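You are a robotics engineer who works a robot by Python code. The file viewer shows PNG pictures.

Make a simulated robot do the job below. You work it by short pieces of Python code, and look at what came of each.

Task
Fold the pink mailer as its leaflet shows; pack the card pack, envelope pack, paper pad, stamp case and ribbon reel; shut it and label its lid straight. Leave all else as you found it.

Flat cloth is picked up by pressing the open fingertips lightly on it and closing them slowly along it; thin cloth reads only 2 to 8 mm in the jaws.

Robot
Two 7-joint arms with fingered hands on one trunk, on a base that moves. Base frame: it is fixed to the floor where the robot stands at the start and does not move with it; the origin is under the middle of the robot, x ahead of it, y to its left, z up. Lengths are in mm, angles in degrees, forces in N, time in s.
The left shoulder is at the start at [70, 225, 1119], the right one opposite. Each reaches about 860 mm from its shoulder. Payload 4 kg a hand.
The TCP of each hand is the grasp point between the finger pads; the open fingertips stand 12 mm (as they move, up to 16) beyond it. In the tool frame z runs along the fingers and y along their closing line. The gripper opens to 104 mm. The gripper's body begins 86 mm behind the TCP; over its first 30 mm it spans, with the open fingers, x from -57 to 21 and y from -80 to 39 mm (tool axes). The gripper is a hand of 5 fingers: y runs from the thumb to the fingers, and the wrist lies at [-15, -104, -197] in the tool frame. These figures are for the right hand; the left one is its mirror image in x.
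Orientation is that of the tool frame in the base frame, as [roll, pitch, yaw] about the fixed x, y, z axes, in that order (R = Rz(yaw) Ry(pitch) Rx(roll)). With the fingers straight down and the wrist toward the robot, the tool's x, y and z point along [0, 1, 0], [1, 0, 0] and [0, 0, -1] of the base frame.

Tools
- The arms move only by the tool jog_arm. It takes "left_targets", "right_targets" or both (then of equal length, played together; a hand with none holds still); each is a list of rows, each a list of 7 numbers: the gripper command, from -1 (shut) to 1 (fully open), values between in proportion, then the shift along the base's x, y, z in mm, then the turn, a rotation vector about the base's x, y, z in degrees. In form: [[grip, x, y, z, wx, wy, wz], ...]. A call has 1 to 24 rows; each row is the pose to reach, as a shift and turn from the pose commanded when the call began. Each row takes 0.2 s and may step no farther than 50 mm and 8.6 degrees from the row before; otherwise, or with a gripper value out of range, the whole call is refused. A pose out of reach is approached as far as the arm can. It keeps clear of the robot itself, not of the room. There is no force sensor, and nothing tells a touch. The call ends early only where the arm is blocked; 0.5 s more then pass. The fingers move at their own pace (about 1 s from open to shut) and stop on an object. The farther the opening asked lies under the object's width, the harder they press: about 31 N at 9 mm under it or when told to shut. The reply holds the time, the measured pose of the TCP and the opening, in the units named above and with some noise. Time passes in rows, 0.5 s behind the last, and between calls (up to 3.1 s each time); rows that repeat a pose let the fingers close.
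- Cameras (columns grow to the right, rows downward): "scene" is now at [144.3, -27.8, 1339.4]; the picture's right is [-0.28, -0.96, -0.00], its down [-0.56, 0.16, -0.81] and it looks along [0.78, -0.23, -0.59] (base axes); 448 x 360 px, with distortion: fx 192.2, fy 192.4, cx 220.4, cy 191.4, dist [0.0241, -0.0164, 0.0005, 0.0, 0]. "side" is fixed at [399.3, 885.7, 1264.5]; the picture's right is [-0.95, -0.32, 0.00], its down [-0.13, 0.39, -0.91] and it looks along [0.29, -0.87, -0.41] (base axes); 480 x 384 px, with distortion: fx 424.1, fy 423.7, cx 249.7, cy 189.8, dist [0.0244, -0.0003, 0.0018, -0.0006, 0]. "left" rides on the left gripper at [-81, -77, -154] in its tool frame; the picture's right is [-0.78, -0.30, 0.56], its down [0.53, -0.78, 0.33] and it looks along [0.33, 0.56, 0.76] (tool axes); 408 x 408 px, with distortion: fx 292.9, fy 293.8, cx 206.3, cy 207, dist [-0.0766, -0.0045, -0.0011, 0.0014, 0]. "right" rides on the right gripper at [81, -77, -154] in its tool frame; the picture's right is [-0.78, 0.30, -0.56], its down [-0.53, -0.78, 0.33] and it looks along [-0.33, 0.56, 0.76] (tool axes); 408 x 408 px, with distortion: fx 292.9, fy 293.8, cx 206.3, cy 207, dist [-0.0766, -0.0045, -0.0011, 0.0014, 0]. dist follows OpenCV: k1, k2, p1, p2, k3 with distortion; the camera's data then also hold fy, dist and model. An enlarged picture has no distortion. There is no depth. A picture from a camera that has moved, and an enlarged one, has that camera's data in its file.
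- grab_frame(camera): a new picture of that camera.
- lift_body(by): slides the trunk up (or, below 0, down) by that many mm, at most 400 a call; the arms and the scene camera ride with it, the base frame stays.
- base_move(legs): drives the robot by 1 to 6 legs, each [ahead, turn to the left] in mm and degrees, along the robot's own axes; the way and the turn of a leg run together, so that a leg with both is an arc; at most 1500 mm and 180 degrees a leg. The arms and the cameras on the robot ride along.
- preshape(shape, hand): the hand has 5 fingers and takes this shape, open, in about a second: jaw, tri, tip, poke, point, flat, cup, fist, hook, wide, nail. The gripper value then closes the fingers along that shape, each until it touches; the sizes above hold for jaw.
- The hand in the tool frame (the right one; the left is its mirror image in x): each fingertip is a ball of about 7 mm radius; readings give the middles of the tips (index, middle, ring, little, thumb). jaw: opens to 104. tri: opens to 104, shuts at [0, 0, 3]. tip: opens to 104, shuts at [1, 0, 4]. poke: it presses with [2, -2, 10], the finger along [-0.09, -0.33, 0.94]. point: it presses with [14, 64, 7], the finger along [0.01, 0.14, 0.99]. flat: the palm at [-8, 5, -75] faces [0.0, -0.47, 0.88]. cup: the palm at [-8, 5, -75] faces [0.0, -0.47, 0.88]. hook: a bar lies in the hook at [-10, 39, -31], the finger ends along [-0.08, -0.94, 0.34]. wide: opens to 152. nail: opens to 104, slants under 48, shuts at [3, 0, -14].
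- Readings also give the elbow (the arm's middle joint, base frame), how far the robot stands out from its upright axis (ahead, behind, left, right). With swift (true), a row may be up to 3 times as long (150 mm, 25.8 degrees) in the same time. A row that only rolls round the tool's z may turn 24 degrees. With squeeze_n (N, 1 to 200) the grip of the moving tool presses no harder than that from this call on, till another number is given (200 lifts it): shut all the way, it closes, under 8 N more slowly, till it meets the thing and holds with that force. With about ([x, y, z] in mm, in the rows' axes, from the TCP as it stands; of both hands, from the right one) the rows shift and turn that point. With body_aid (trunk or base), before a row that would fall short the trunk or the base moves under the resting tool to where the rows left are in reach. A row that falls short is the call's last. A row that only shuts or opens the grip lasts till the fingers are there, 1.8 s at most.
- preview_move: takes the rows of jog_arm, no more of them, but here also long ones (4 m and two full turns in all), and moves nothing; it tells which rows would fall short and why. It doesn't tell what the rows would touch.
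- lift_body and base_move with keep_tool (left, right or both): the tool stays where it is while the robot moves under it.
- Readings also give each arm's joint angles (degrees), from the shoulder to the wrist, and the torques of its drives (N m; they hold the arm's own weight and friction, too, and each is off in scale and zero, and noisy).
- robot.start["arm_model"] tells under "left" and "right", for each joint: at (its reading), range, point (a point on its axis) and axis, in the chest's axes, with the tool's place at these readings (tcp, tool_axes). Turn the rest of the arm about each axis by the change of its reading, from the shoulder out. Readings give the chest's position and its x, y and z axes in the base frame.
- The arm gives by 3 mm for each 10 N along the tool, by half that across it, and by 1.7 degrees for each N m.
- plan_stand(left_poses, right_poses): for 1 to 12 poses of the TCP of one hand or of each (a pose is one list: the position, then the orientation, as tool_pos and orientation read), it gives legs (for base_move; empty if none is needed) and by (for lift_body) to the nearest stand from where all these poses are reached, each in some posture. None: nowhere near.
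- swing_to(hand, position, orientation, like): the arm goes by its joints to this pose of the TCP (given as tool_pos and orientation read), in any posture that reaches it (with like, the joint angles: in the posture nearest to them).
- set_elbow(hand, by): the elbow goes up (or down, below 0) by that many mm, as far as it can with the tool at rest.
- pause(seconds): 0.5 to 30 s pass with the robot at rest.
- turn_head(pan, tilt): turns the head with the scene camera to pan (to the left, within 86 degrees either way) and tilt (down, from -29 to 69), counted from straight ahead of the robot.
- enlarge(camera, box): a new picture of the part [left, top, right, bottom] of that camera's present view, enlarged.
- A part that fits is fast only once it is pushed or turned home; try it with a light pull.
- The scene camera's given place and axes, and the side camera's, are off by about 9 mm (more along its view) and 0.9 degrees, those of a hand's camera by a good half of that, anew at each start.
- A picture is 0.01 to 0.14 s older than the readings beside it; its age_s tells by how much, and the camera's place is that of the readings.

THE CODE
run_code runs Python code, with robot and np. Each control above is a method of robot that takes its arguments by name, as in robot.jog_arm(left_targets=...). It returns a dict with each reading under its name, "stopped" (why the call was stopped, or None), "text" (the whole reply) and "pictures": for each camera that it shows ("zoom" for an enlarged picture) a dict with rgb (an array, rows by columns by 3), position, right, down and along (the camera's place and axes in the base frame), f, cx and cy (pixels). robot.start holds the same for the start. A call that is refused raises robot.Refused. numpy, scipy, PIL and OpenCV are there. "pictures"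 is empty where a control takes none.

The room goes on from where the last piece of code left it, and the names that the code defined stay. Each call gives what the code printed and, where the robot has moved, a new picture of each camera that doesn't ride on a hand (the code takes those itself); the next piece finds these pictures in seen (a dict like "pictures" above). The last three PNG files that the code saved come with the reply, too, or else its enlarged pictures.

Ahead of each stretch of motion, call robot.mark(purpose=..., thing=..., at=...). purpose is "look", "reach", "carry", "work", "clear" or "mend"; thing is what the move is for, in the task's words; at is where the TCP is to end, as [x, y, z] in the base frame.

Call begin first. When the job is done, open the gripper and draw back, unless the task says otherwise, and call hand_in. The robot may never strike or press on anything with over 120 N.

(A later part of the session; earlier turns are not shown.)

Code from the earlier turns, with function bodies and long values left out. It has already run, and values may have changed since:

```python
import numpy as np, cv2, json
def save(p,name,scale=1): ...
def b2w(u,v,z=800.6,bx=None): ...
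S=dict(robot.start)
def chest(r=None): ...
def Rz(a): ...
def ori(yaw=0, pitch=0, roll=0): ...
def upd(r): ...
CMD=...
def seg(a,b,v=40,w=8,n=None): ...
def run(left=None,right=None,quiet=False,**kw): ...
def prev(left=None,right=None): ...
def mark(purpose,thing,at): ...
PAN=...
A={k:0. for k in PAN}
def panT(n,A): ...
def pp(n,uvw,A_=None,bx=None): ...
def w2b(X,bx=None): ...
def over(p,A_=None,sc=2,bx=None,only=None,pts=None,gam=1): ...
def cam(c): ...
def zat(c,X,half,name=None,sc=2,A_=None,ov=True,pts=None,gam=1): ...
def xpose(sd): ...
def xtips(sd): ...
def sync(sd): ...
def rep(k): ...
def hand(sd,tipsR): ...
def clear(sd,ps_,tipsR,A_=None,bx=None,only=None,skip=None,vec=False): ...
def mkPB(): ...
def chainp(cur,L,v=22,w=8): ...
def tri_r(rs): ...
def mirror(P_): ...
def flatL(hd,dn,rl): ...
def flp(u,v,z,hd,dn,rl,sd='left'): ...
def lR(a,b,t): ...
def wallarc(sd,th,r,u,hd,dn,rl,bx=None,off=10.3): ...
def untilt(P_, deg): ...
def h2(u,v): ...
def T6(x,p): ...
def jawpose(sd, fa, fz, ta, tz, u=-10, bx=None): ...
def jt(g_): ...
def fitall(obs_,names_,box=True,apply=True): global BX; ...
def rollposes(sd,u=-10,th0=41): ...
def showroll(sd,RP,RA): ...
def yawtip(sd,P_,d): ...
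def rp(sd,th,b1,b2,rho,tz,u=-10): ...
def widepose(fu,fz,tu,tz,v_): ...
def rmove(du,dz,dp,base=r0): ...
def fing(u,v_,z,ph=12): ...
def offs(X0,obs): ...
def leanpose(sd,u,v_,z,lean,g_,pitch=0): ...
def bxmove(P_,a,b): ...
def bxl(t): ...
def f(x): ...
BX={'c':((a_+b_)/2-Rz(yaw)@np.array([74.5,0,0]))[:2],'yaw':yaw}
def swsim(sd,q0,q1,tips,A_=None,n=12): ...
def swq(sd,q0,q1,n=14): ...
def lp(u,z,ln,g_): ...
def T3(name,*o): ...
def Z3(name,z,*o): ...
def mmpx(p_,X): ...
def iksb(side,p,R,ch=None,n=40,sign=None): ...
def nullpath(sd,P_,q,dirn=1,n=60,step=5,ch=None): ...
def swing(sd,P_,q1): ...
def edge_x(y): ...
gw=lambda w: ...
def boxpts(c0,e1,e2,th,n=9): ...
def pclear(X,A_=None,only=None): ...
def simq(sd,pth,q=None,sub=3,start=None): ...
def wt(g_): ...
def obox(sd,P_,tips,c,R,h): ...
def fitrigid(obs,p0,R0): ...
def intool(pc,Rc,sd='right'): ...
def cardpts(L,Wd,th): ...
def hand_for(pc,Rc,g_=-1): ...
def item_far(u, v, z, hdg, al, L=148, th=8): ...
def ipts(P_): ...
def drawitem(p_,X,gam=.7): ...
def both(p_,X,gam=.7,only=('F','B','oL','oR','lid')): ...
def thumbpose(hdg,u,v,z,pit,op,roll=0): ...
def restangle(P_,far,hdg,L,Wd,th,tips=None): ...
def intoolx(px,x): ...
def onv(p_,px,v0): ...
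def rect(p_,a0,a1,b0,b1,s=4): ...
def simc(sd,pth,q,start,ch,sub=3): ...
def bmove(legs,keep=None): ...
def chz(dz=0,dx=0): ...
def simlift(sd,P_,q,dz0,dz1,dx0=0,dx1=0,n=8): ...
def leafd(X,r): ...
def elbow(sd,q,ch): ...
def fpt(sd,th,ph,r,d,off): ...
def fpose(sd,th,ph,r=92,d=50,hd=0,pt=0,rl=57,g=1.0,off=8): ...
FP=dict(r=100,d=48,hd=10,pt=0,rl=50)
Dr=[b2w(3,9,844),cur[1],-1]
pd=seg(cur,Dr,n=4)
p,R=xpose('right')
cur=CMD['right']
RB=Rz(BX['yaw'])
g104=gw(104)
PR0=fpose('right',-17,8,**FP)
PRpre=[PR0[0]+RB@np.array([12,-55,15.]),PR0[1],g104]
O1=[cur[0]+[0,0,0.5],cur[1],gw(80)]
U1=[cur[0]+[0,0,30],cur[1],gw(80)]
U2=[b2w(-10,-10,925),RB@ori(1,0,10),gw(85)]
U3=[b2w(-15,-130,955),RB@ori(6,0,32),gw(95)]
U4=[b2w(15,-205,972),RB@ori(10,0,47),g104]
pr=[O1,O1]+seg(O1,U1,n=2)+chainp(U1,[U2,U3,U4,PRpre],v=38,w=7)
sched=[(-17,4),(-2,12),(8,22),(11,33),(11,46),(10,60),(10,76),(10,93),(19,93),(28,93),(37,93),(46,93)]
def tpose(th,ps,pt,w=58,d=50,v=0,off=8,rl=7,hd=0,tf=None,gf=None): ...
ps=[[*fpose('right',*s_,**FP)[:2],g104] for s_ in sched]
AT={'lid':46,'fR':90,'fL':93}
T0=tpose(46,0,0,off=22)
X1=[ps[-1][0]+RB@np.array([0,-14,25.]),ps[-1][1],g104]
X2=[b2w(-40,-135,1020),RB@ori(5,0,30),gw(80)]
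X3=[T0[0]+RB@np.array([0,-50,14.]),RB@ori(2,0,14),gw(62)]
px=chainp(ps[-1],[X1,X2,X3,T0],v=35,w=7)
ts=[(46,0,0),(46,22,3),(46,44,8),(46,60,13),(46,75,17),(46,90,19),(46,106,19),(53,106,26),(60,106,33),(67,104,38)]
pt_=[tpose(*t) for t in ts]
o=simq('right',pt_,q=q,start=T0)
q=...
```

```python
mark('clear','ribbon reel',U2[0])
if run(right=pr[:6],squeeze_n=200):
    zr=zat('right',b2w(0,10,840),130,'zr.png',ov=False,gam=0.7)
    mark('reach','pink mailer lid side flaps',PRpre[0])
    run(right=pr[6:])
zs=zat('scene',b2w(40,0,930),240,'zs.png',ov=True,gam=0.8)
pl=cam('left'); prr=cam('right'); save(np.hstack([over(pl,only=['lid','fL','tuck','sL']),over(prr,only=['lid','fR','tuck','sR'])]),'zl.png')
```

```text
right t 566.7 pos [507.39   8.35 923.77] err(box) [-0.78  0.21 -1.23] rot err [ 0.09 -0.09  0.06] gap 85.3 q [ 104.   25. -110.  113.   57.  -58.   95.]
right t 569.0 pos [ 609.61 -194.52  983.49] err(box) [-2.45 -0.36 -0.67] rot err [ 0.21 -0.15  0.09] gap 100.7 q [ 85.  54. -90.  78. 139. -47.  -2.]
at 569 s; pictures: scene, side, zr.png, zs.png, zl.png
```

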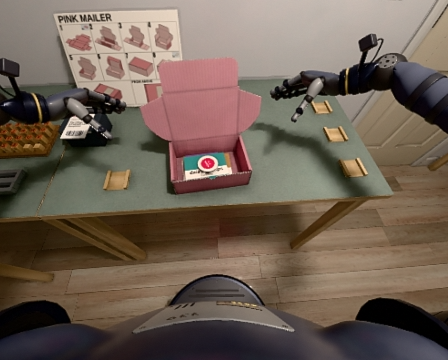

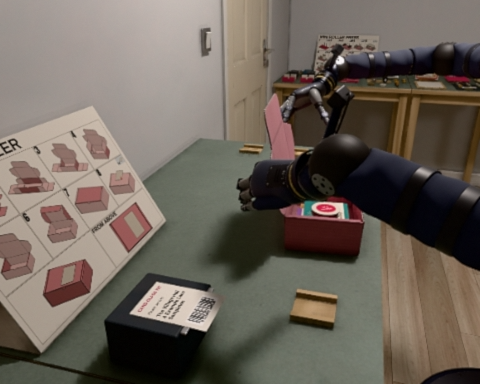

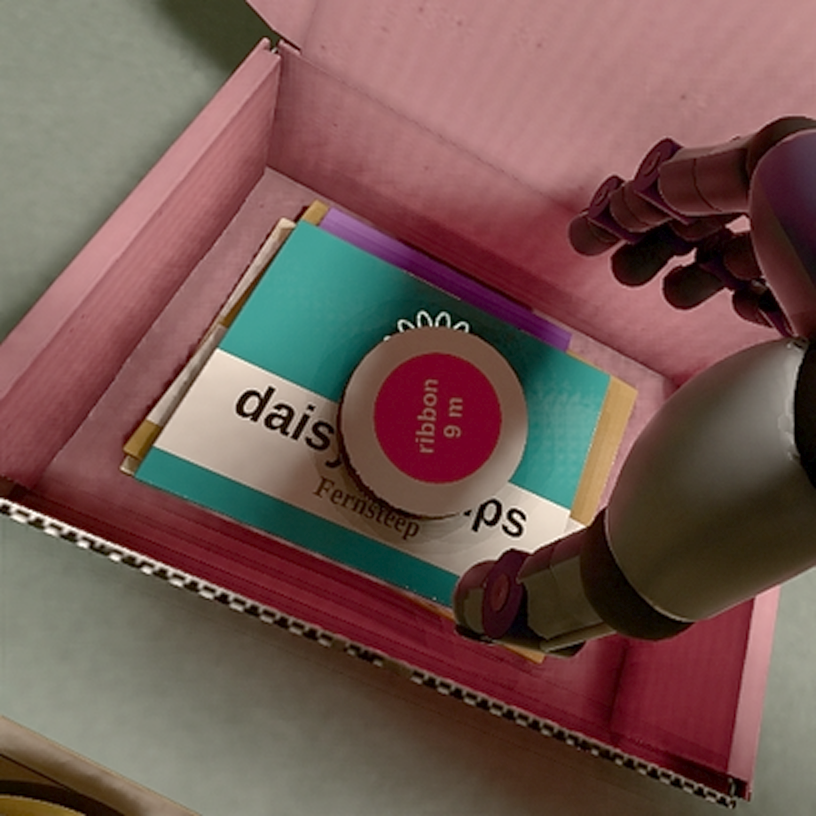

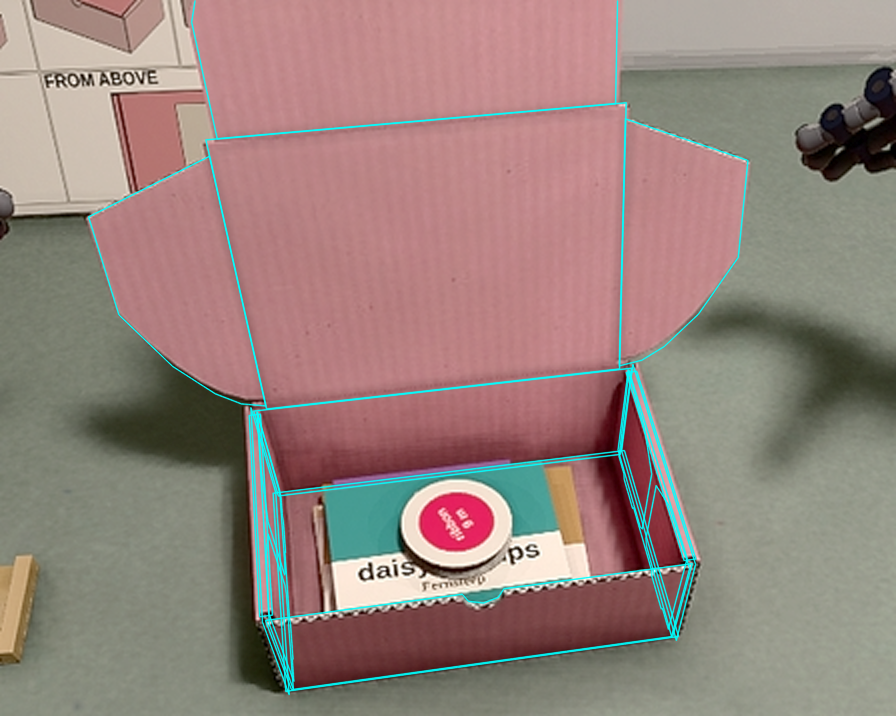

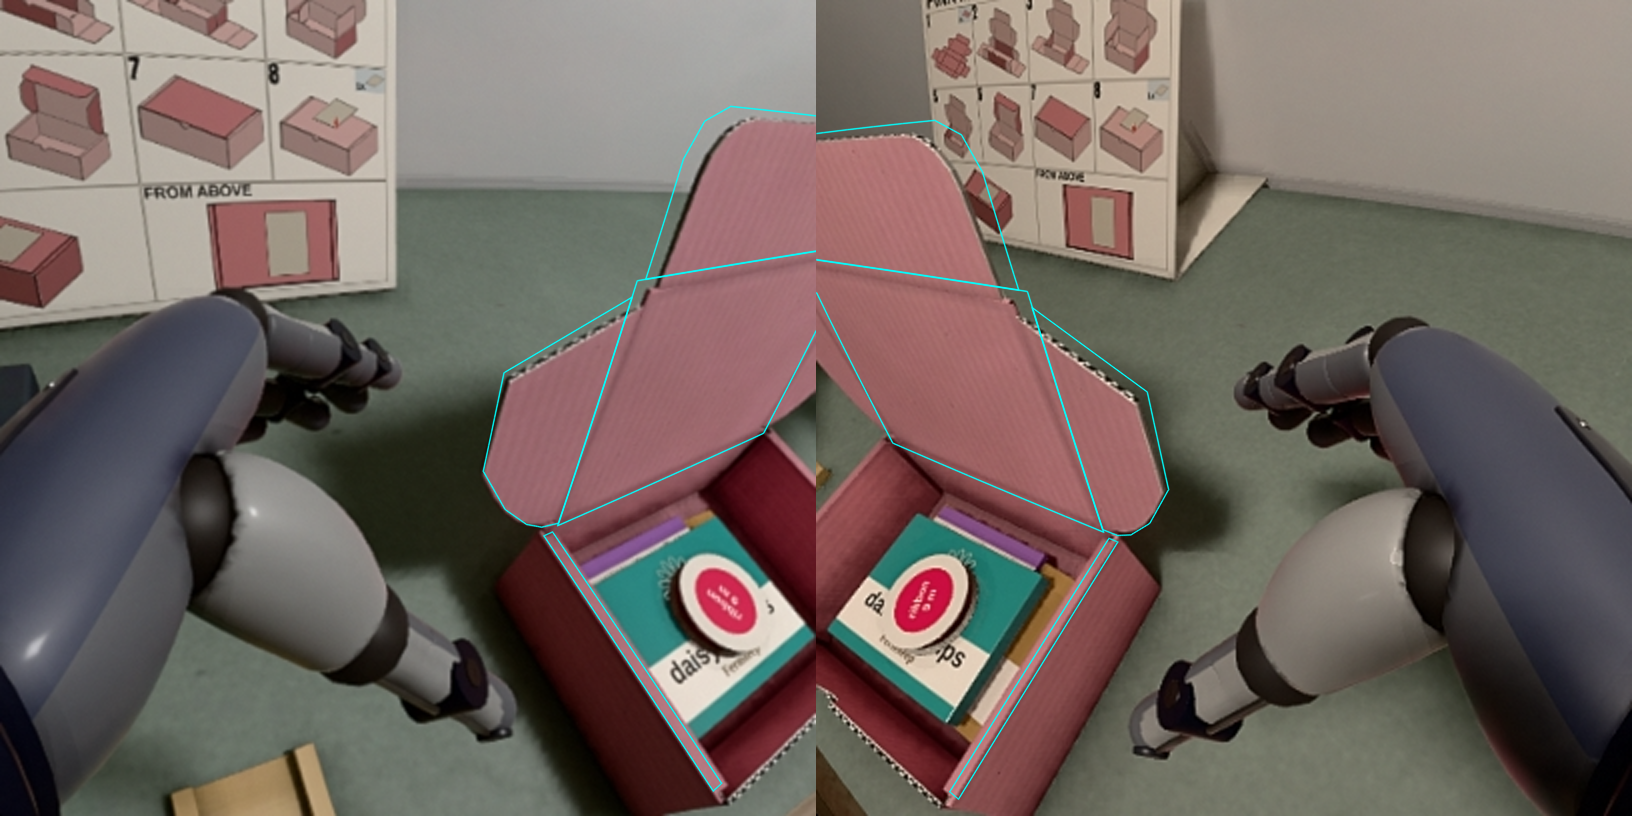

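```python
obs=[(pl,h2(510,380),'fL',[265,171]),(pl,h2(649,291),'lid',[295.5,105.5]),(pl,h2(560,526),'lid',[151,105.5]),
(prr,h2(320,403),'fR',[265,-171]),(prr,h2(196,302),'lid',[295.5,-105.5]),(prr,h2(287,531),'lid',[151,-105.5]),
(zs,h2(89,217),'fL',[265,171]),(zs,h2(748,162),'fR',[265,-171]),(zs,h2(206,141),'lid',[295.5,105.5]),(zs,h2(627,103),'lid',[295.5,-105.5])]
fitall(obs,['lid','fL','fR'])
save(np.hstack([over(pl,only=['lid','fL','tuck','sL','F']),over(prr,only=['lid','fR','tuck','sR','F'])]),'zl.png')
for sd in ('left','right'):
    p,R=xpose(sd); print(sd,((xtips(sd)-p)@R).round(1)[[0,1,4]].tolist(), w2b(xtips(sd)[0]))
print(jt(1.))
```

```text
BX [515.9  19.3   9.1] {'lid': np.float64(-14.4), 'fL': np.float64(-2.4), 'fR': np.float64(9.0)} res [0.8 1.  0.6 0.7 2.  0.2 1.8 2.1 2.1 1.8]
left [[-5.8, 58.6, 3.3], [11.6, 59.1, 4.1], [-0.5, -60.2, 1.6]] [124.13 215.31 182.44]
right [[6.0, 56.8, 3.2], [-10.9, 59.1, 4.3], [-0.0, -59.6, 1.8]] [ 113.47 -210.04  183.26]
[[  6.  59.   3.]
 [-11.  59.   4.]
 [-28.  60.   0.]
 [-43.  57. -19.]
 [  0. -60.   2.]]
at 569 s; pictures: zl.png
```

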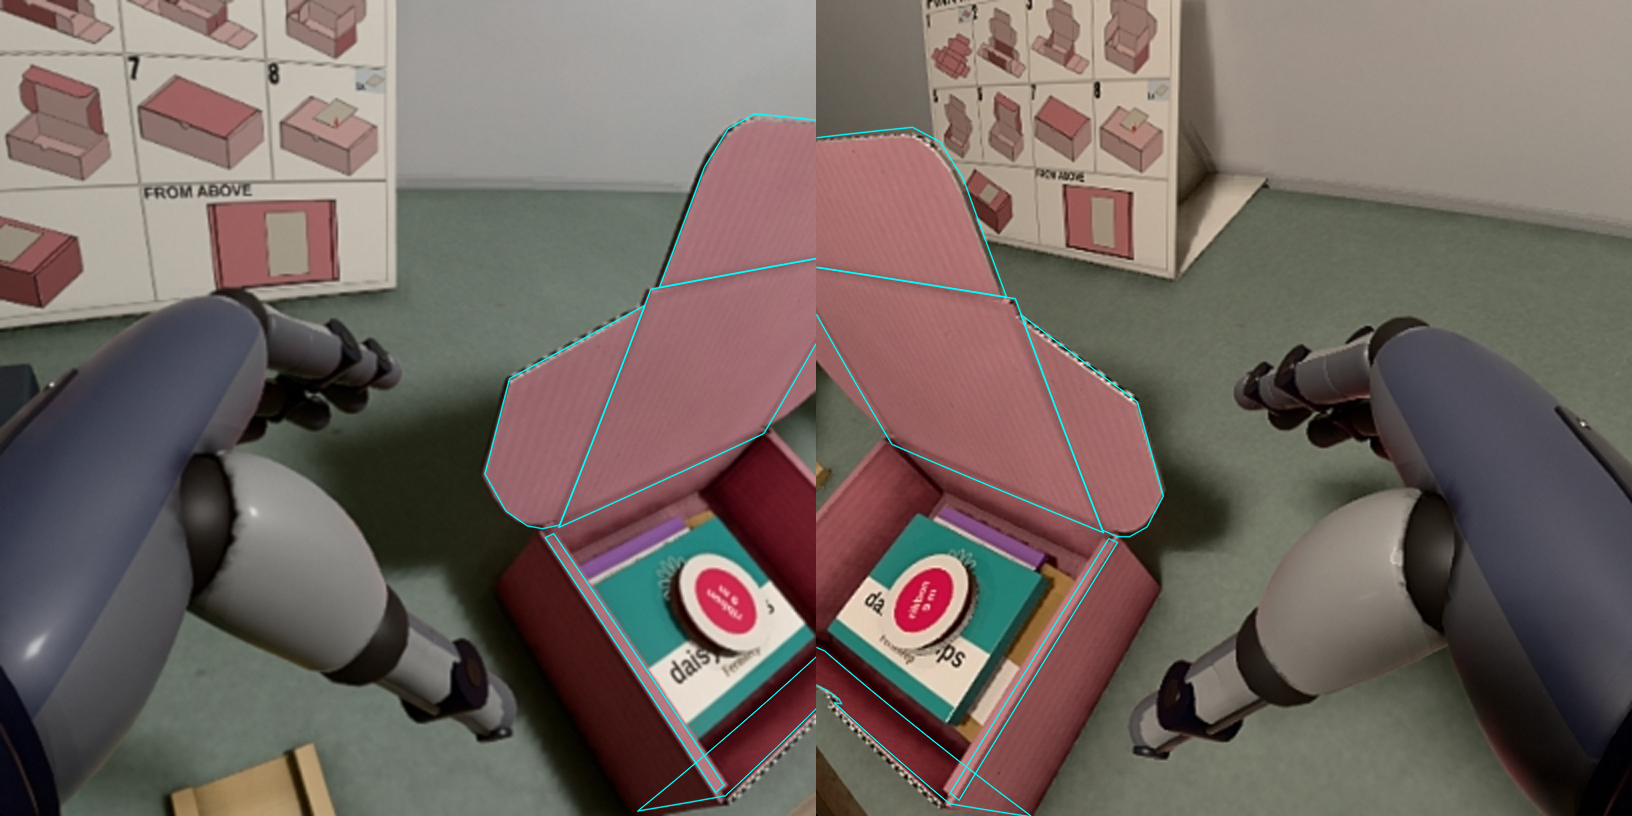

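```python
sync('left'); sync('right'); RB=Rz(BX['yaw'])
TIP={}
for sd in ('left','right'):
    p,R=xpose(sd); TIP[sd]=((xtips(sd)-p)@R)[0]
GG={'left':1.0,'right':g104}
def fp(sd,th,ph,r=100,d=48,off=8):
    sg=1 if sd=='right' else -1
    R=RB@ori(sg*10,0,sg*50)
    return [fpt(sd,th,ph,r,d,off)-R@TIP[sd],R,GG[sd]]
P={}
for sd,ph0 in (('left',-2),('right',9)):
    a=fp(sd,-14.4,ph0,off=17)
    P[sd]=seg(CMD[sd],a,n=3)+[fp(sd,-14.4,ph0,off=8)]+[fp(sd,t,(f+ph0*w)) for t,f,w in ((-8,5,.8),(-2,11,.5),(3,17,.3),(8,23,.1),(10,30,0),(11,38,0),(11,47,0))]
    print(sd,[k for k,_ in simq(sd,P[sd])],simq(sd,P[sd])[-1][1].round())
    for P_ in P[sd][:4]:
        d=clear(sd,P_,jt(1.)); print({k:(round(v[0]),v[1]) for k,v in d.items() if v[0]<15})
mark('work','pink mailer lid side flaps',P['right'][-1][0])
if prev(left=P['left'],right=P['right']): run(left=P['left'],right=P['right'])
def look(A_,only=('lid','fL','fR','tuck'),zc=None):
    global pl,prr,zs
    pl=cam('left'); prr=cam('right'); save(np.hstack([over(pl,A_,only=only),over(prr,A_,only=only)]),'zl.png')
    zs=zat('scene',b2w(10,0,930) if zc is None else zc,200,None); save(over(zs,A_,only=only,gam=0.8),'zs.png')
look({'lid':11,'fL':47,'fR':47})
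```

```text
left [True, True, True, True, True, True, True, True, True, True, True] [ 30.  77. -37. 128.  79. -33.  61.]
{}
{'fL': (10, 'indextip')}
{'fL': (9, 'index')}
{'fL': (0, 'index')}
right [True, True, True, True, True, True, True, True, True, True, True] [ 88.  64. -98. 105. 129. -31.  12.]
{}
{'fR': (15, 'indextip')}
{'fR': (12, 'indextip')}
{'fR': (3, 'indextip')}
every row is in reach
left t 572.4 pos [461.19 173.91 967.43] err(box) [-0.17 -0.16  0.05] rot err [-0.1  -0.11  0.31] gap 100.6 q [ 30.  77. -36. 128.  78. -34.  62.]
right t 572.4 pos [ 516.26 -144.    967.6 ] err(box) [1.97 0.   0.44] rot err [ 0.18  0.26 -0.14] gap 103.4 q [ 89.  64. -98. 105. 129. -32.  13.]
at 573 s; pictures: scene, side, zl.png, zs.png
```

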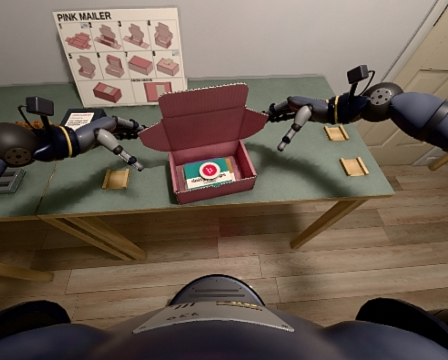

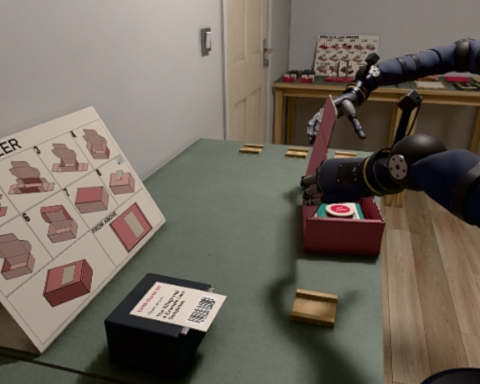

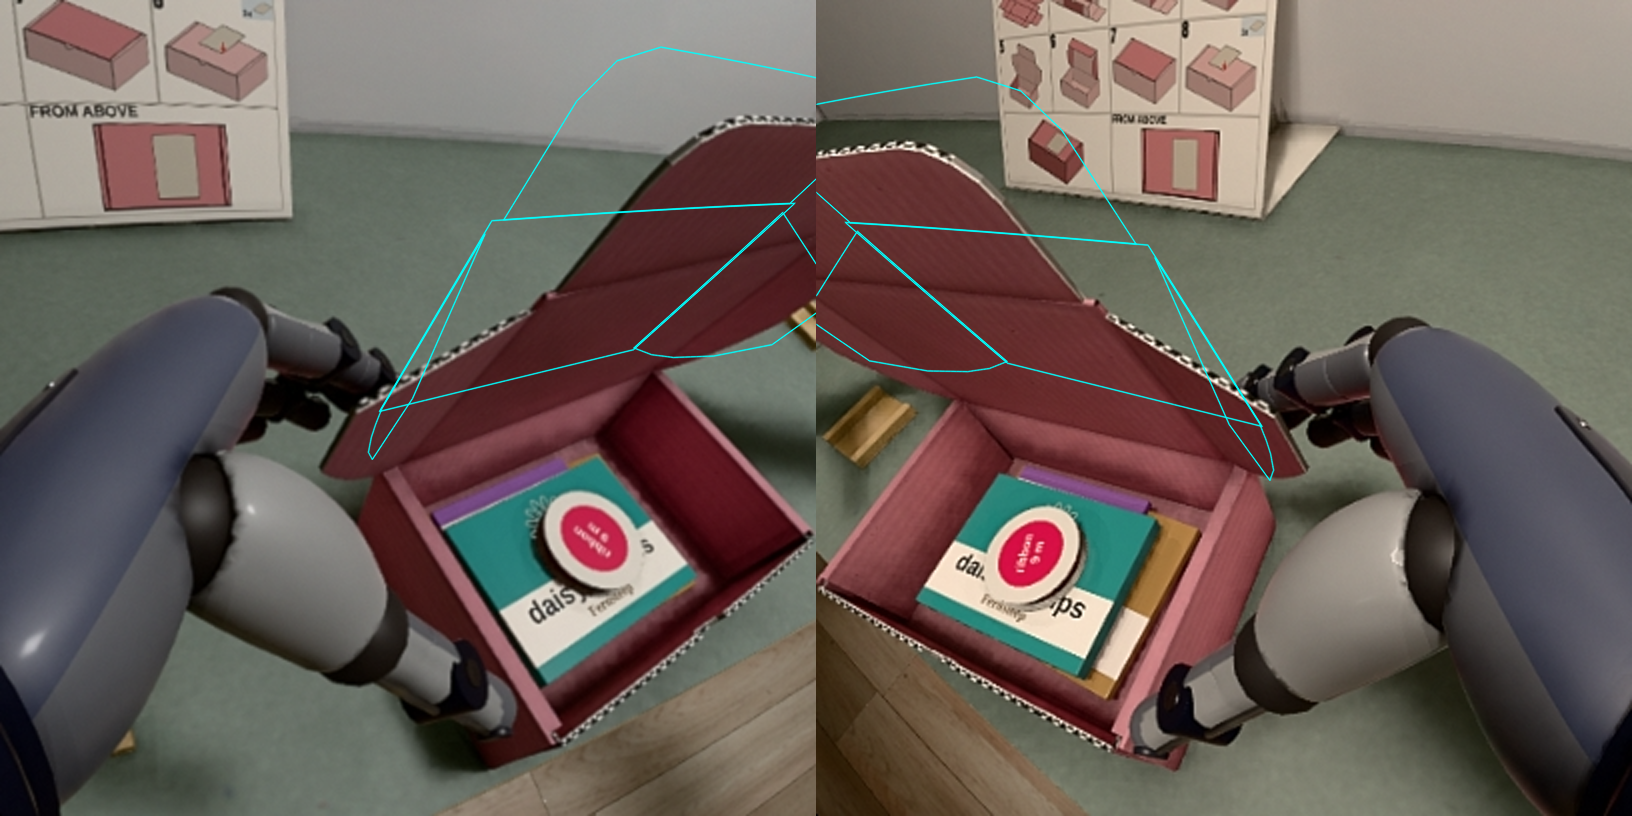

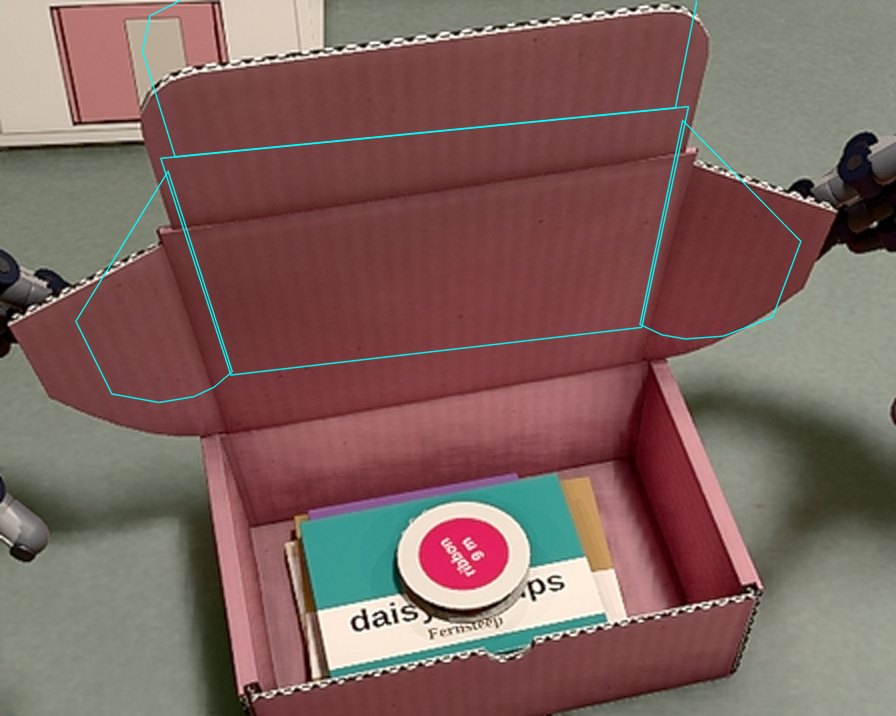

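```python
print(PAN['sL'],PAN['F'],PAN['oL'])
obs=[(zs,h2(158,232),'lid',[295.5,105.5]),(zs,h2(698,150),'lid',[295.5,-105.5]),(zs,h2(9,327),'fL',[265,171]),(zs,h2(836,211),'fR',[265,-171]),
(pl,h2(549,294),'lid',[295.5,105.5]),(pl,h2(357,413),'fL',[265,171]),(prr,h2(1097-816,301),'lid',[295.5,-105.5]),(prr,h2(1272-816,420),'fR',[265,-171]),
(zs,h2(213,436),'lid',[150,105.5]),(zs,h2(655,360),'lid',[150,-105.5]),(pl,h2(396,467),'lid',[150,105.5]),(prr,h2(1238-816,466),'lid',[150,-105.5]),
(pl,h2(322,470),'fL',[214,171]),(prr,h2(1306-816,469),'fR',[214,-171]),(zs,h2(50,397),'fL',[214,171]),(zs,h2(806,287),'fR',[214,-171])]
fitall(obs,['lid','fL','fR'])
look(None,only=('lid','fL','fR','tuck','F','sL','sR','base'))
zd=zat('side',b2w(0,0,900),170,'zd.png',ov=True,gam=0.8)
for sd in ('left','right'):
    n='fL' if sd=='left' else 'fR'; R_,t_=panT(n,A); print(sd,((w2b(xtips(sd))-t_)@R_).round(1)[:3])
print(edge_x(130),edge_x(0),edge_x(-100), pp('base',PAN['base'][2]).round())
```

```text
('oL', ((0, 191.5), (1, 0)), [(-71.5, 191.5), (71.5, 191.5), (71.5, 198), (-71.5, 198)]) ('base', ((-74.5, 0), (0, 1)), [(-74.5, -113), (-149.5, -113), (-149.5, -11), (-142, -8), (-138.5, 0), (-142, 8), (-149.5, 11), (-149.5, 113), (-74.5, 113)]) ('base', ((0, 116), (1, 0)), [(-76, 116), (76, 116), (76, 191.5), (-76, 191.5)])
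BX [484.2  15.   12.2] {'lid': np.float64(12.2), 'fL': np.float64(7.7), 'fR': np.float64(14.0)} res [1.4 1.4 1.3 2.7 0.7 0.5 0.7 3.  6.  6.3 2.9 3.5 1.5 1.6 0.7 2.9]
left [[243.9 140.9 -17.6]
 [228.4 149.4 -19.4]
 [218.7 162.2 -22.4]]
right [[ 245.4 -148.8   -9.6]
 [ 231.3 -157.3  -14. ]
 [ 221.1 -170.3  -18. ]]
code189:4: RuntimeWarning: divide by zero encountered in divide
  def edge_x(y): return E1[0]+(E2[0]-E1[0])*(y-E1[1])/(E2[1]-E1[1])
code189:4: RuntimeWarning: invalid value encountered in divide
  def edge_x(y): return E1[0]+(E2[0]-E1[0])*(y-E1[1])/(E2[1]-E1[1])
[[nan nan inf]
 [nan nan inf]
 [nan nan inf]] [[ nan  nan -inf]
 [ nan  nan -inf]
 [ nan  nan  inf]] [[ nan  nan -inf]
 [ nan  nan -inf]
 [ nan  nan -inf]] [[ 436. -114.  803.]
 [ 581.  -83.  803.]
 [ 533.  144.  803.]
 [ 387.  113.  803.]]
at 573 s; pictures: zl.png, zs.png, zd.png
```

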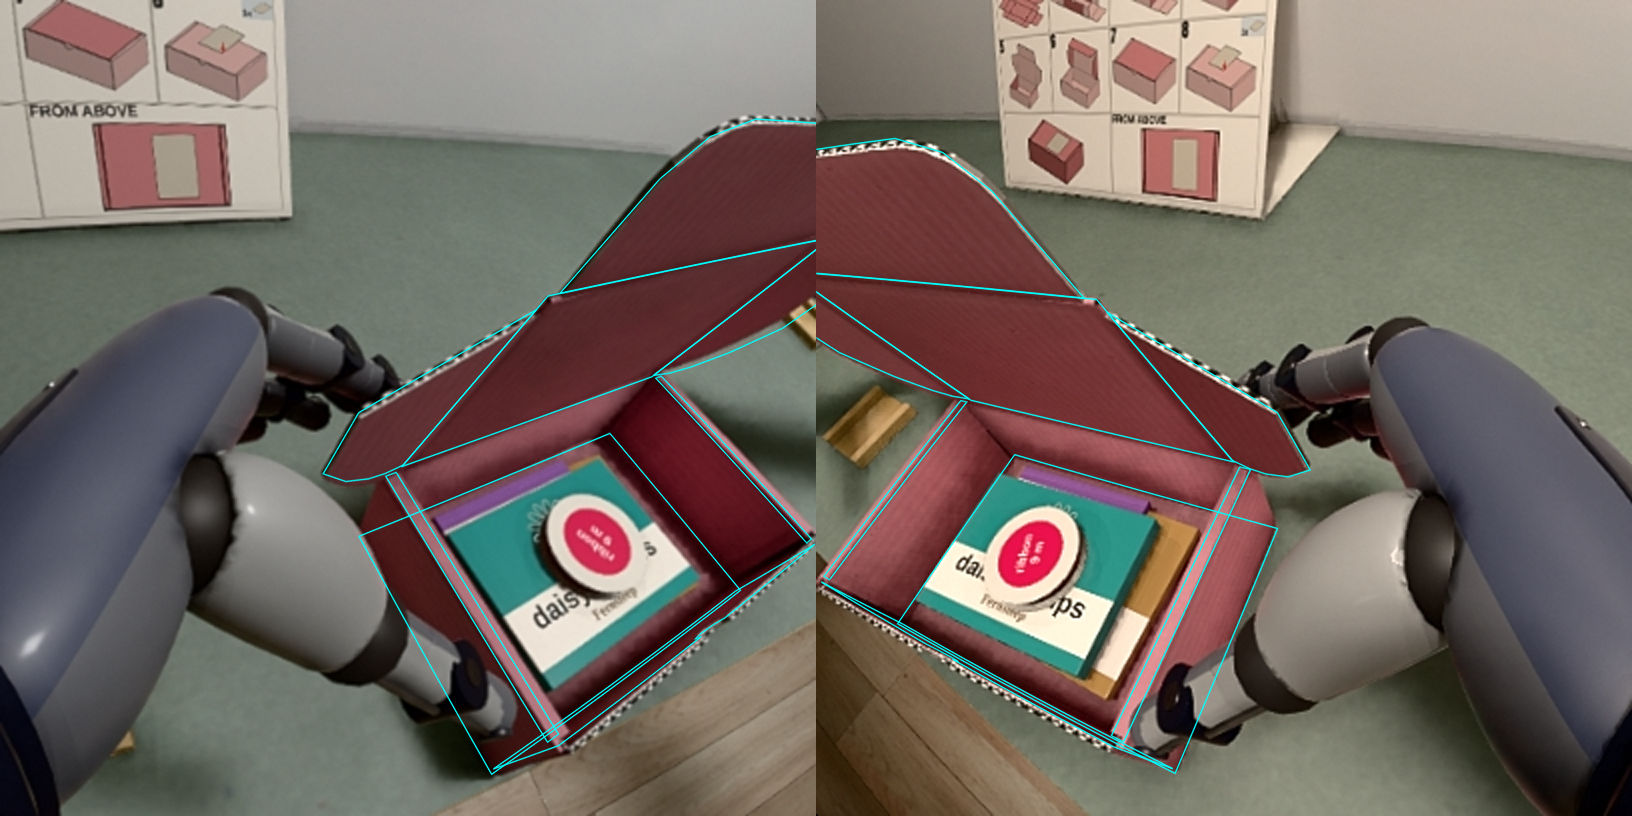

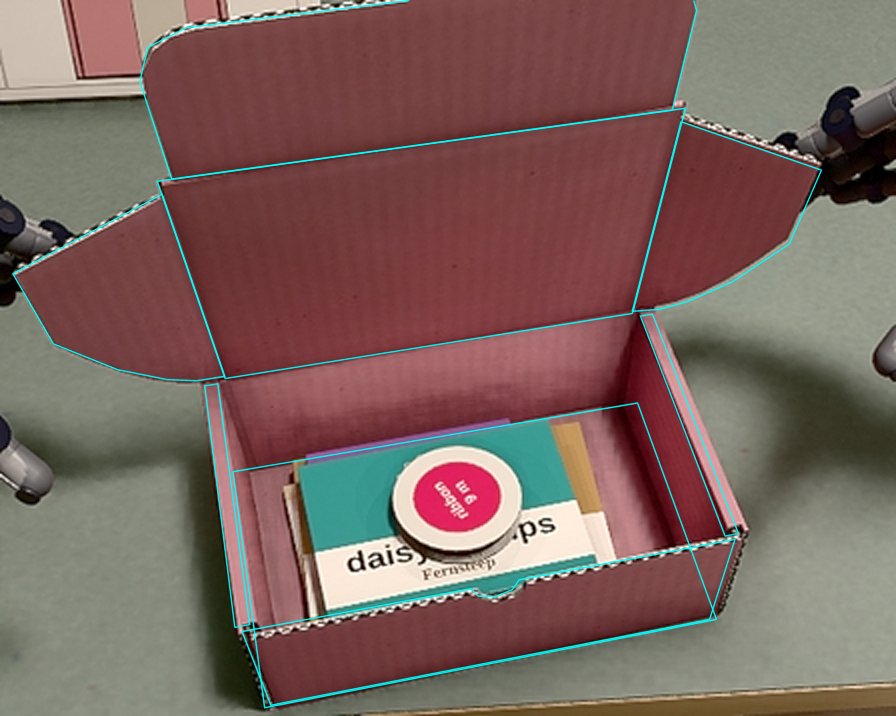

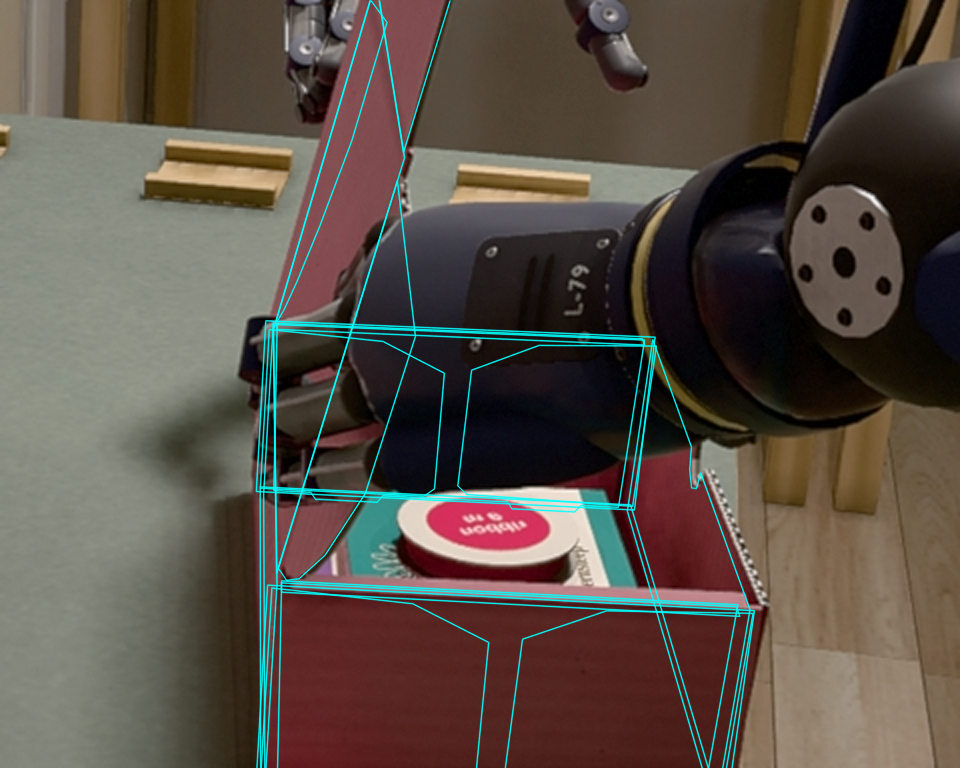

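```python
def edge_x(y): return 394-(y+109)*20/342
BX0={'c':BX['c'].copy(),'yaw':float(BX['yaw'])}; BX1={'c':np.array([522.,10.]),'yaw':6.}
def bxl(t,a=None,b=None):
    a=a or BX0; b=b or BX1; return {'c':a['c']*(1-t)+b['c']*t,'yaw':a['yaw']*(1-t)+b['yaw']*t}
def pinchp(sd,th,ph,bx,r=92,d=38,rl=50,g=-1,lead=0):
    n='fR' if sd=='right' else 'fL'; sg=-1 if sd=='right' else 1
    X=pp(n,[150+r,sg*(105.5+d),-1.5],{'lid':th,n:ph},bx)
    Rf=Rz(bx['yaw'])@panT(n,{**A,'lid':th,n:ph+lead})[0]
    y=-Rf[:,2]; z=-np.cos(np.radians(rl))*Rf[:,0]-sg*np.sin(np.radians(rl))*Rf[:,1]
    R=np.c_[np.cross(y,z),y,z]
    return [X-3*z,R,g]
def handdist(PL,tl,PR,tr):
    Cl,rl_,nl=hand('left',tl); Cr,rr_,nr=hand('right',tr)
    Xl=Cl@PL[1].T+PL[0]; Xr=Cr@PR[1].T+PR[0]
    D=np.linalg.norm(Xl[:,None]-Xr[None],axis=2)-rl_[:,None]-rr_[None]; i,j=np.unravel_index(D.argmin(),D.shape); return round(D[i,j]),nl[i],nr[j]
for rl in (50,65):
  print('roll',rl)
  sc_=[(6,f,t) for f,t in zip(np.linspace(10,66,9),np.linspace(0,1,9))]
  PP={sd:[pinchp(sd,th,f,bxl(t),rl=rl,lead=6*min(1,t*2)) for th,f,t in sc_] for sd in ('left','right')}
  for sd in PP:
    o=simq(sd,seg(CMD[sd],PP[sd][0])+PP[sd])[-9:]
    for s_,P_,(ok,q) in list(zip(sc_,PP[sd],o))[::2]:
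        d=clear(sd,P_,jt(-0.94),{'lid':s_[0],'fL':s_[1],'fR':s_[1]},bxl(s_[2]))
        print(sd,np.round(s_,1),ok,q.round(),P_[0].round(),elbow(sd,q,chest()).round(),{k:(round(v[0]),v[1]) for k,v in d.items() if v[0]<15})
  print(handdist(PP['left'][-1],jt(-1),PP['right'][-1],jt(-1)))
```

```text
roll 50
left [ 6. 10.  0.] True [ 25.  62. -31. 134.  31. -52. 102.] [510. 169. 970.] [154. 513. 998.] {'fL': (0, 'indextip')}
left [ 6.  24.   0.2] True [ 25.  50. -34. 138.  12. -74. 113.] [515. 162. 969.] [178. 471. 945.] {'fL': (-1, 'middletip')}
left [ 6.  38.   0.5] True [ 28.  37. -40. 138.  -6. -94. 119.] [521. 154. 968.] [212. 411. 905.] {'fL': (-1, 'ringtip')}
left [ 6.  52.   0.8] True [  32.   26.  -46.  133.  -18. -107.  122.] [528. 145. 967.] [241. 357. 889.] {'fL': (-1, 'ringtip')}
left [ 6. 66.  1.] True [  33.   14.  -47.  125.  -32. -115.  122.] [537. 134. 967.] [253. 292. 872.] {'fL': (-1, 'ringtip')}
right [ 6. 10.  0.] True [ 122.   45. -147.  108.  109.   11.   55.] [ 571. -115.  970.] [ 275. -451. 1252.] {'fR': (0, 'indextip')}
right [ 6.  24.   0.2] False [ 121.   45. -147.  119.  164.   30.   10.] [ 567. -117.  969.] [ 277. -452. 1249.] {'fR': (-1, 'middletip')}
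right [ 6.  38.   0.5] False [ 114.   44. -147.  125.  164.   55.   15.] [ 564. -117.  968.] [ 294. -445. 1225.] {'fR': (-1, 'ringtip')}
right [ 6.  52.   0.8] False [ 132.   25. -147.  133.  164.   72.   43.] [ 562. -113.  967.] [ 300. -356. 1329.] {'fR': (-1, 'ringtip')}
right [ 6. 66.  1.] True [ 31.  14. -42. 123. 155. 102. -64.] [ 563. -108.  967.] [ 243. -291.  868.] {'fR': (-1, 'ringtip')}
(69, 'wrist', 'wrist')
roll 65
left [ 6. 10.  0.] True [  8.  59. -19. 131.  26. -33. 105.] [510. 170. 969.] [111. 506. 968.] {'fL': (0, 'indextip')}
left [ 6.  24.   0.2] True [  5.  42. -18. 137.   4. -53. 111.] [515. 163. 968.] [109. 441. 890.] {'fL': (0, 'middletip')}
left [ 6.  38.   0.5] True [  6.  25. -25. 137. -19. -69. 114.] [521. 154. 967.] [119. 359. 839.] {'fL': (-1, 'ringtip')}
left [ 6.  52.   0.8] True [  8.  13. -31. 133. -38. -78. 116.] [528. 145. 966.] [132. 291. 820.] {'fL': (-1, 'ringtip')}
left [ 6. 66.  1.] True [ 11.   3. -35. 126. -54. -86. 120.] [537. 134. 966.] [149. 231. 817.] {'fL': (-1, 'ringtip')}
right [ 6. 10.  0.] True [ 74.  60. -89. 104. 138.  -8.   9.] [ 571. -115.  969.] [ 236. -502. 1088.] {'fR': (0, 'indextip')}
right [ 6.  24.   0.2] True [  98.   58. -123.  117.  152.   27.   10.] [ 567. -118.  968.] [ 249. -498. 1153.] {'fR': (0, 'middletip')}
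right [ 6.  38.   0.5] False [ 114.   39. -147.  126.  164.   63.   26.] [ 564. -117.  967.] [ 309. -426. 1231.] {'fR': (-1, 'ringtip')}
right [ 6.  52.   0.8] True [ 19.  26. -35. 128. 162.  69. -58.] [ 562. -114.  966.] [ 177. -361.  859.] {'fR': (-1, 'ringtip')}
right [ 6. 66.  1.] True [ 20.  14. -40. 124. 143.  83. -55.] [ 562. -108.  966.] [ 188. -292.  839.] {'fR': (-1, 'ringtip')}
(84, 'wrist', 'wrist')
at 573 s; pictures: none, as the robot has not moved
```

```python
qR=np.array(S['right_joint angles']); e0=elbow('right',qR,chest()); print(e0, S['right_elbow'],S['left_elbow'])
npth=nullpath('right',CMD['right'],qR,-1,n=40,step=4)
for drop in (80,120,160):
  q0=min(npth,key=lambda a:abs(a[1][2]-(e0[2]-drop)))[0]
  for rl in (50,58,65):
    sc_=[(6,f,t) for f,t in zip(np.linspace(10,66,9),np.linspace(0,1,9))]
    PP={sd:[pinchp(sd,th,f,bxl(t),rl=rl,lead=6*min(1,t*2)) for th,f,t in sc_] for sd in ('left','right')}
    pa=seg(CMD['right'],PP['right'][0],w=4)+PP['right']
    o=simq('right',pa,q=q0); Q=np.array([q for _,q in o])
    print(drop,rl,q0.round(),all(k for k,_ in o),np.abs(np.diff(Q,axis=0)).max().round(),Q[-9].round(),Q[-1].round(),elbow('right',Q[-1],chest()).round())
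print(S.get('text','')[:1500])
```

```text
[ 223.82 -513.42 1131.29] [226.2, -517.4, 1131.6] [127.1, 542.3, 1070.9]
80 50 [ 56.  61. -56. 105. 108. -46.  25.] True 24.0 [ 58.  57. -61. 108.  74. -32.  60.] [  45.   25.  -57.  123.  -12. -107.  133.] [ 286. -348.  927.]
80 58 [ 56.  61. -56. 105. 108. -46.  25.] True 33.0 [ 54.  57. -60. 106.  86. -25.  51.] [ 32.  20. -48. 124. -26. -97. 128.] [ 239. -326.  877.]
80 65 [ 56.  61. -56. 105. 108. -46.  25.] True 45.0 [ 50.  57. -57. 104. 101. -21.  37.] [ 18.  12. -38. 124. -38. -82. 123.] [ 180. -281.  834.]
120 50 [ 46.  56. -42. 105. 101. -53.  27.] True 20.0 [ 47.  52. -46. 108.  71. -40.  56.] [  37.   19.  -48.  123.  -19. -105.  123.] [ 264. -320.  892.]
120 58 [ 46.  56. -42. 105. 101. -53.  27.] True 25.0 [ 43.  52. -44. 106.  81. -33.  49.] [ 24.  13. -40. 124. -31. -91. 119.] [ 211. -288.  849.]
120 65 [ 46.  56. -42. 105. 101. -53.  27.] True 31.0 [ 39.  51. -42. 104.  92. -29.  40.] [ 12.   3. -31. 124. -41. -75. 114.] [ 151. -234.  819.]
160 50 [ 37.  48. -27. 105.  93. -63.  29.] True 16.0 [ 37.  43. -30. 108.  68. -51.  50.] [  29.   11.  -39.  123.  -27. -100.  112.] [ 233. -275.  858.]
160 58 [ 37.  48. -27. 105.  93. -63.  29.] True 18.0 [ 33.  42. -27. 106.  76. -46.  45.] [ 17.   3. -31. 124. -37. -84. 108.] [ 174. -230.  826.]
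160 65 [ 37.  48. -27. 105.  93. -63.  29.] True 21.0 [ 29.  41. -24. 104.  83. -42.  39.] [  6.  -9. -23. 124. -44. -64. 103.] [ 116. -164.  817.]
time_s: 572.4
left_tool_pos: [461.2, 173.0, 966.1]
left_orientation: [180.0, 49.9, 89.3]
left_finger_gap: 100.6
left_shape: jaw
left_fingertips: [[-5.9, 57.3, 1.6], [11.6, 59.1, 4.1], [27.3, 59.5, -0.3], [42.7, 56.2, -18.8], [-0.5, -60.2, 1.6]]
left_joint angles: [29.6, 76.7, -35.5, 128.4, 78.5, -34.0, 62.3]
left_joint torques: [9.67, 7.57, 5.06, 1.55, 0.23, 0.86, -0.35]
left_elbow: [127.1, 542.3, 1070.9]
right_tool_pos: [517.9, -145.0, 968.4]
right_orientation: [-179.7, -50.2, 108.5]
right_finger_gap: 103.4
right_shape: wide
right_fingertips: [[5.7, 55.1, 3.4], [-10.9, 59.1, 4.3], [-27.3, 60.4, 0.0], [-43.6, 57.8, -18.8], [0.0, -59.6, 1.8]]
right_joint angles: [88.6, 64.1, -97.8, 104.7, 128.9, -31.5, 13.4]
right_joint torques: [11.96, -0.46, 6.94, 0.31, 0.34, 0.58, -0.09]
right_elbow: [226.2, -517.4, 1131.6]
left joints allow a turn about the tool's z of: [10.0, -130.0]
right joints allow a turn about the tool's z of: [180.0, -130.0]
trunk travel left (down, up): [-635.0, 305.0]
robot x, y, heading: [-1.0, 2.4, -0.6]
stands out: [608.0, 270.0, 619.0, 583.0]
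chest position: [-4.0, 1.3, 1137.8]
chest axes: [[1.0, -0.0075, -0.0004], [0.0075, 1.0, 0.0], [0.0004, 0.0, 1.0]]
head pan, tilt: [0.1, 60.1]
at 573 s; pictures: none, as the robot has not moved
```

```python
mark('reach','pink mailer lid side flaps',pinchp('right',6,12,BX0)[0])
upd(robot.set_elbow(hand='right',by=-90)); rep('right'); print(S['right_elbow'])
sync('left'); sync('right')
RL_=55
PC={}
for sd,ph in (('left',5),('right',11)):
    tgt=pinchp(sd,7,ph,BX0,rl=RL_)
    cur=CMD[sd]; gend=-0.9 if sd=='left' else gw(5)
    PC[sd]=seg(cur,[tgt[0],tgt[1],gend],n=7)+[tgt,tgt]
    n='fL' if sd=='left' else 'fR'; R_,t_=panT(n,A)
    for (ok,q),P_ in zip(simq(sd,PC[sd]),PC[sd]):
        tp=(jt(max(P_[2],-0.94)) if sd=='left' else wt(max(P_[2],gw(3))))*[(-1 if sd=='left' else 1),1,1]
        X=(w2b(tp@P_[1].T+P_[0])-t_)@R_
        print(sd,ok,q.round(),X[[0,1,2,4]].round().astype(int).tolist())
prev(left=PC['left'],right=PC['right'])
```

```text
right t 575.0 pos [ 516.6  -144.37  967.74] err(box) [ 2.22 -0.53  0.58] rot err [ 0.18  0.22 -0.21] gap 101.3 q [ 53.  60. -52. 105. 106. -48.  26.]
[213.7, -501.9, 1038.0]
left True [ 29.  76. -36. 129.  72. -33.  68.] [[243, 139, -19], [229, 149, -19], [218, 162, -22], [258, 176, 79]]
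left True [ 28.  75. -35. 129.  65. -32.  74.] [[243, 139, -19], [229, 149, -20], [218, 162, -22], [254, 167, 66]]
left True [ 27.  74. -34. 130.  59. -33.  80.] [[243, 139, -20], [229, 149, -20], [218, 162, -22], [251, 160, 54]]
left True [ 25.  72. -33. 130.  52. -34.  85.] [[243, 139, -20], [229, 149, -20], [219, 161, -22], [248, 154, 40]]
left True [ 23.  70. -31. 130.  46. -35.  90.] [[244, 138, -21], [230, 148, -20], [219, 161, -22], [245, 149, 27]]
left True [ 22.  67. -30. 130.  41. -37.  94.] [[244, 138, -21], [230, 148, -20], [220, 160, -21], [244, 145, 13]]
left True [ 20.  65. -28. 131.  36. -39.  97.] [[245, 137, -21], [231, 147, -20], [220, 159, -21], [242, 142, -1]]
left True [ 20.  65. -28. 131.  36. -39.  97.] [[245, 137, -20], [231, 147, -19], [221, 160, -20], [243, 142, -2]]
left True [ 20.  65. -28. 131.  36. -39.  97.] [[245, 137, -20], [231, 147, -19], [221, 160, -20], [243, 142, -2]]
right True [ 53.  59. -53. 105. 104. -44.  28.] [[245, -147, -15], [231, -157, -15], [220, -170, -19], [261, -184, 82]]
right True [ 53.  59. -53. 106. 101. -41.  32.] [[245, -145, -16], [231, -155, -16], [220, -169, -19], [257, -174, 69]]
right True [ 52.  59. -54. 106.  98. -38.  35.] [[245, -144, -17], [231, -154, -17], [220, -167, -20], [253, -165, 56]]
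right True [ 52.  58. -55. 107.  94. -35.  39.] [[245, -142, -18], [231, -152, -18], [220, -165, -20], [249, -158, 42]]
right True [ 52.  58. -55. 107.  89. -32.  45.] [[245, -140, -19], [231, -150, -19], [220, -163, -21], [246, -151, 28]]
right True [ 52.  57. -56. 108.  83. -30.  50.] [[245, -138, -20], [231, -148, -20], [221, -161, -21], [244, -146, 13]]
right True [ 51.  56. -56. 108.  76. -28.  57.] [[245, -136, -21], [232, -146, -20], [221, -159, -21], [243, -141, -1]]
right True [ 51.  56. -56. 108.  76. -28.  57.] [[246, -136, -20], [232, -146, -19], [221, -159, -20], [243, -142, -2]]
right True [ 51.  56. -56. 108.  76. -28.  57.] [[246, -136, -20], [232, -146, -19], [221, -159, -20], [243, -142, -2]]
every row is in reach
at 575 s; pictures: scene, side
```

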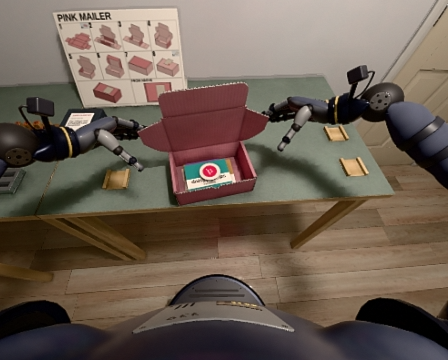

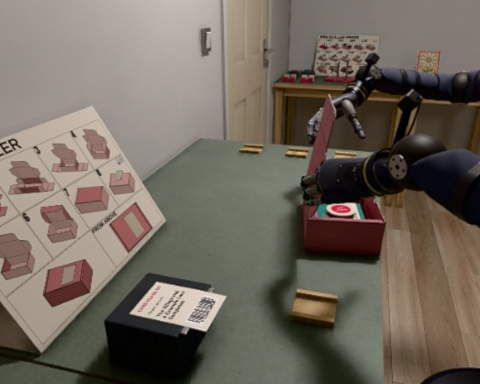

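```python
run(left=PC['left'],right=PC['right'],squeeze_n=200)
look({'lid':7,'fL':5,'fR':11},only=('lid','fL','fR','tuck','F','base'))
for sd in ('left','right'): print(sd,S[sd+'_fingertips'])
```

```text
left t 580.0 pos [512.78 170.07 967.69] err(box) [ 1.05 -0.25 -1.91] rot err [ 0.05 -0.08 -0.48] gap 0.0 q [ 20.  66. -29. 130.  35. -37.  97.]
right t 580.0 pos [ 568.13 -117.13  967.81] err(box) [-1.15 -1.66 -1.27] rot err [-0.42  0.07  0.08] gap 9.9 q [ 51.  56. -56. 109.  75. -28.  58.]
left [[-6.6, 6.2, 4.0], [8.3, 6.0, 3.0], [27.0, 3.1, 0.2], [42.1, 2.6, -11.9], [-2.1, -5.4, 2.1]]
right [[7.5, 10.6, 2.6], [-10.0, 9.8, 2.8], [-27.3, 10.1, -1.1], [-42.1, 9.7, -12.3], [2.1, -1.0, -2.5]]
at 580 s; pictures: scene, side, zl.png, zs.png
```

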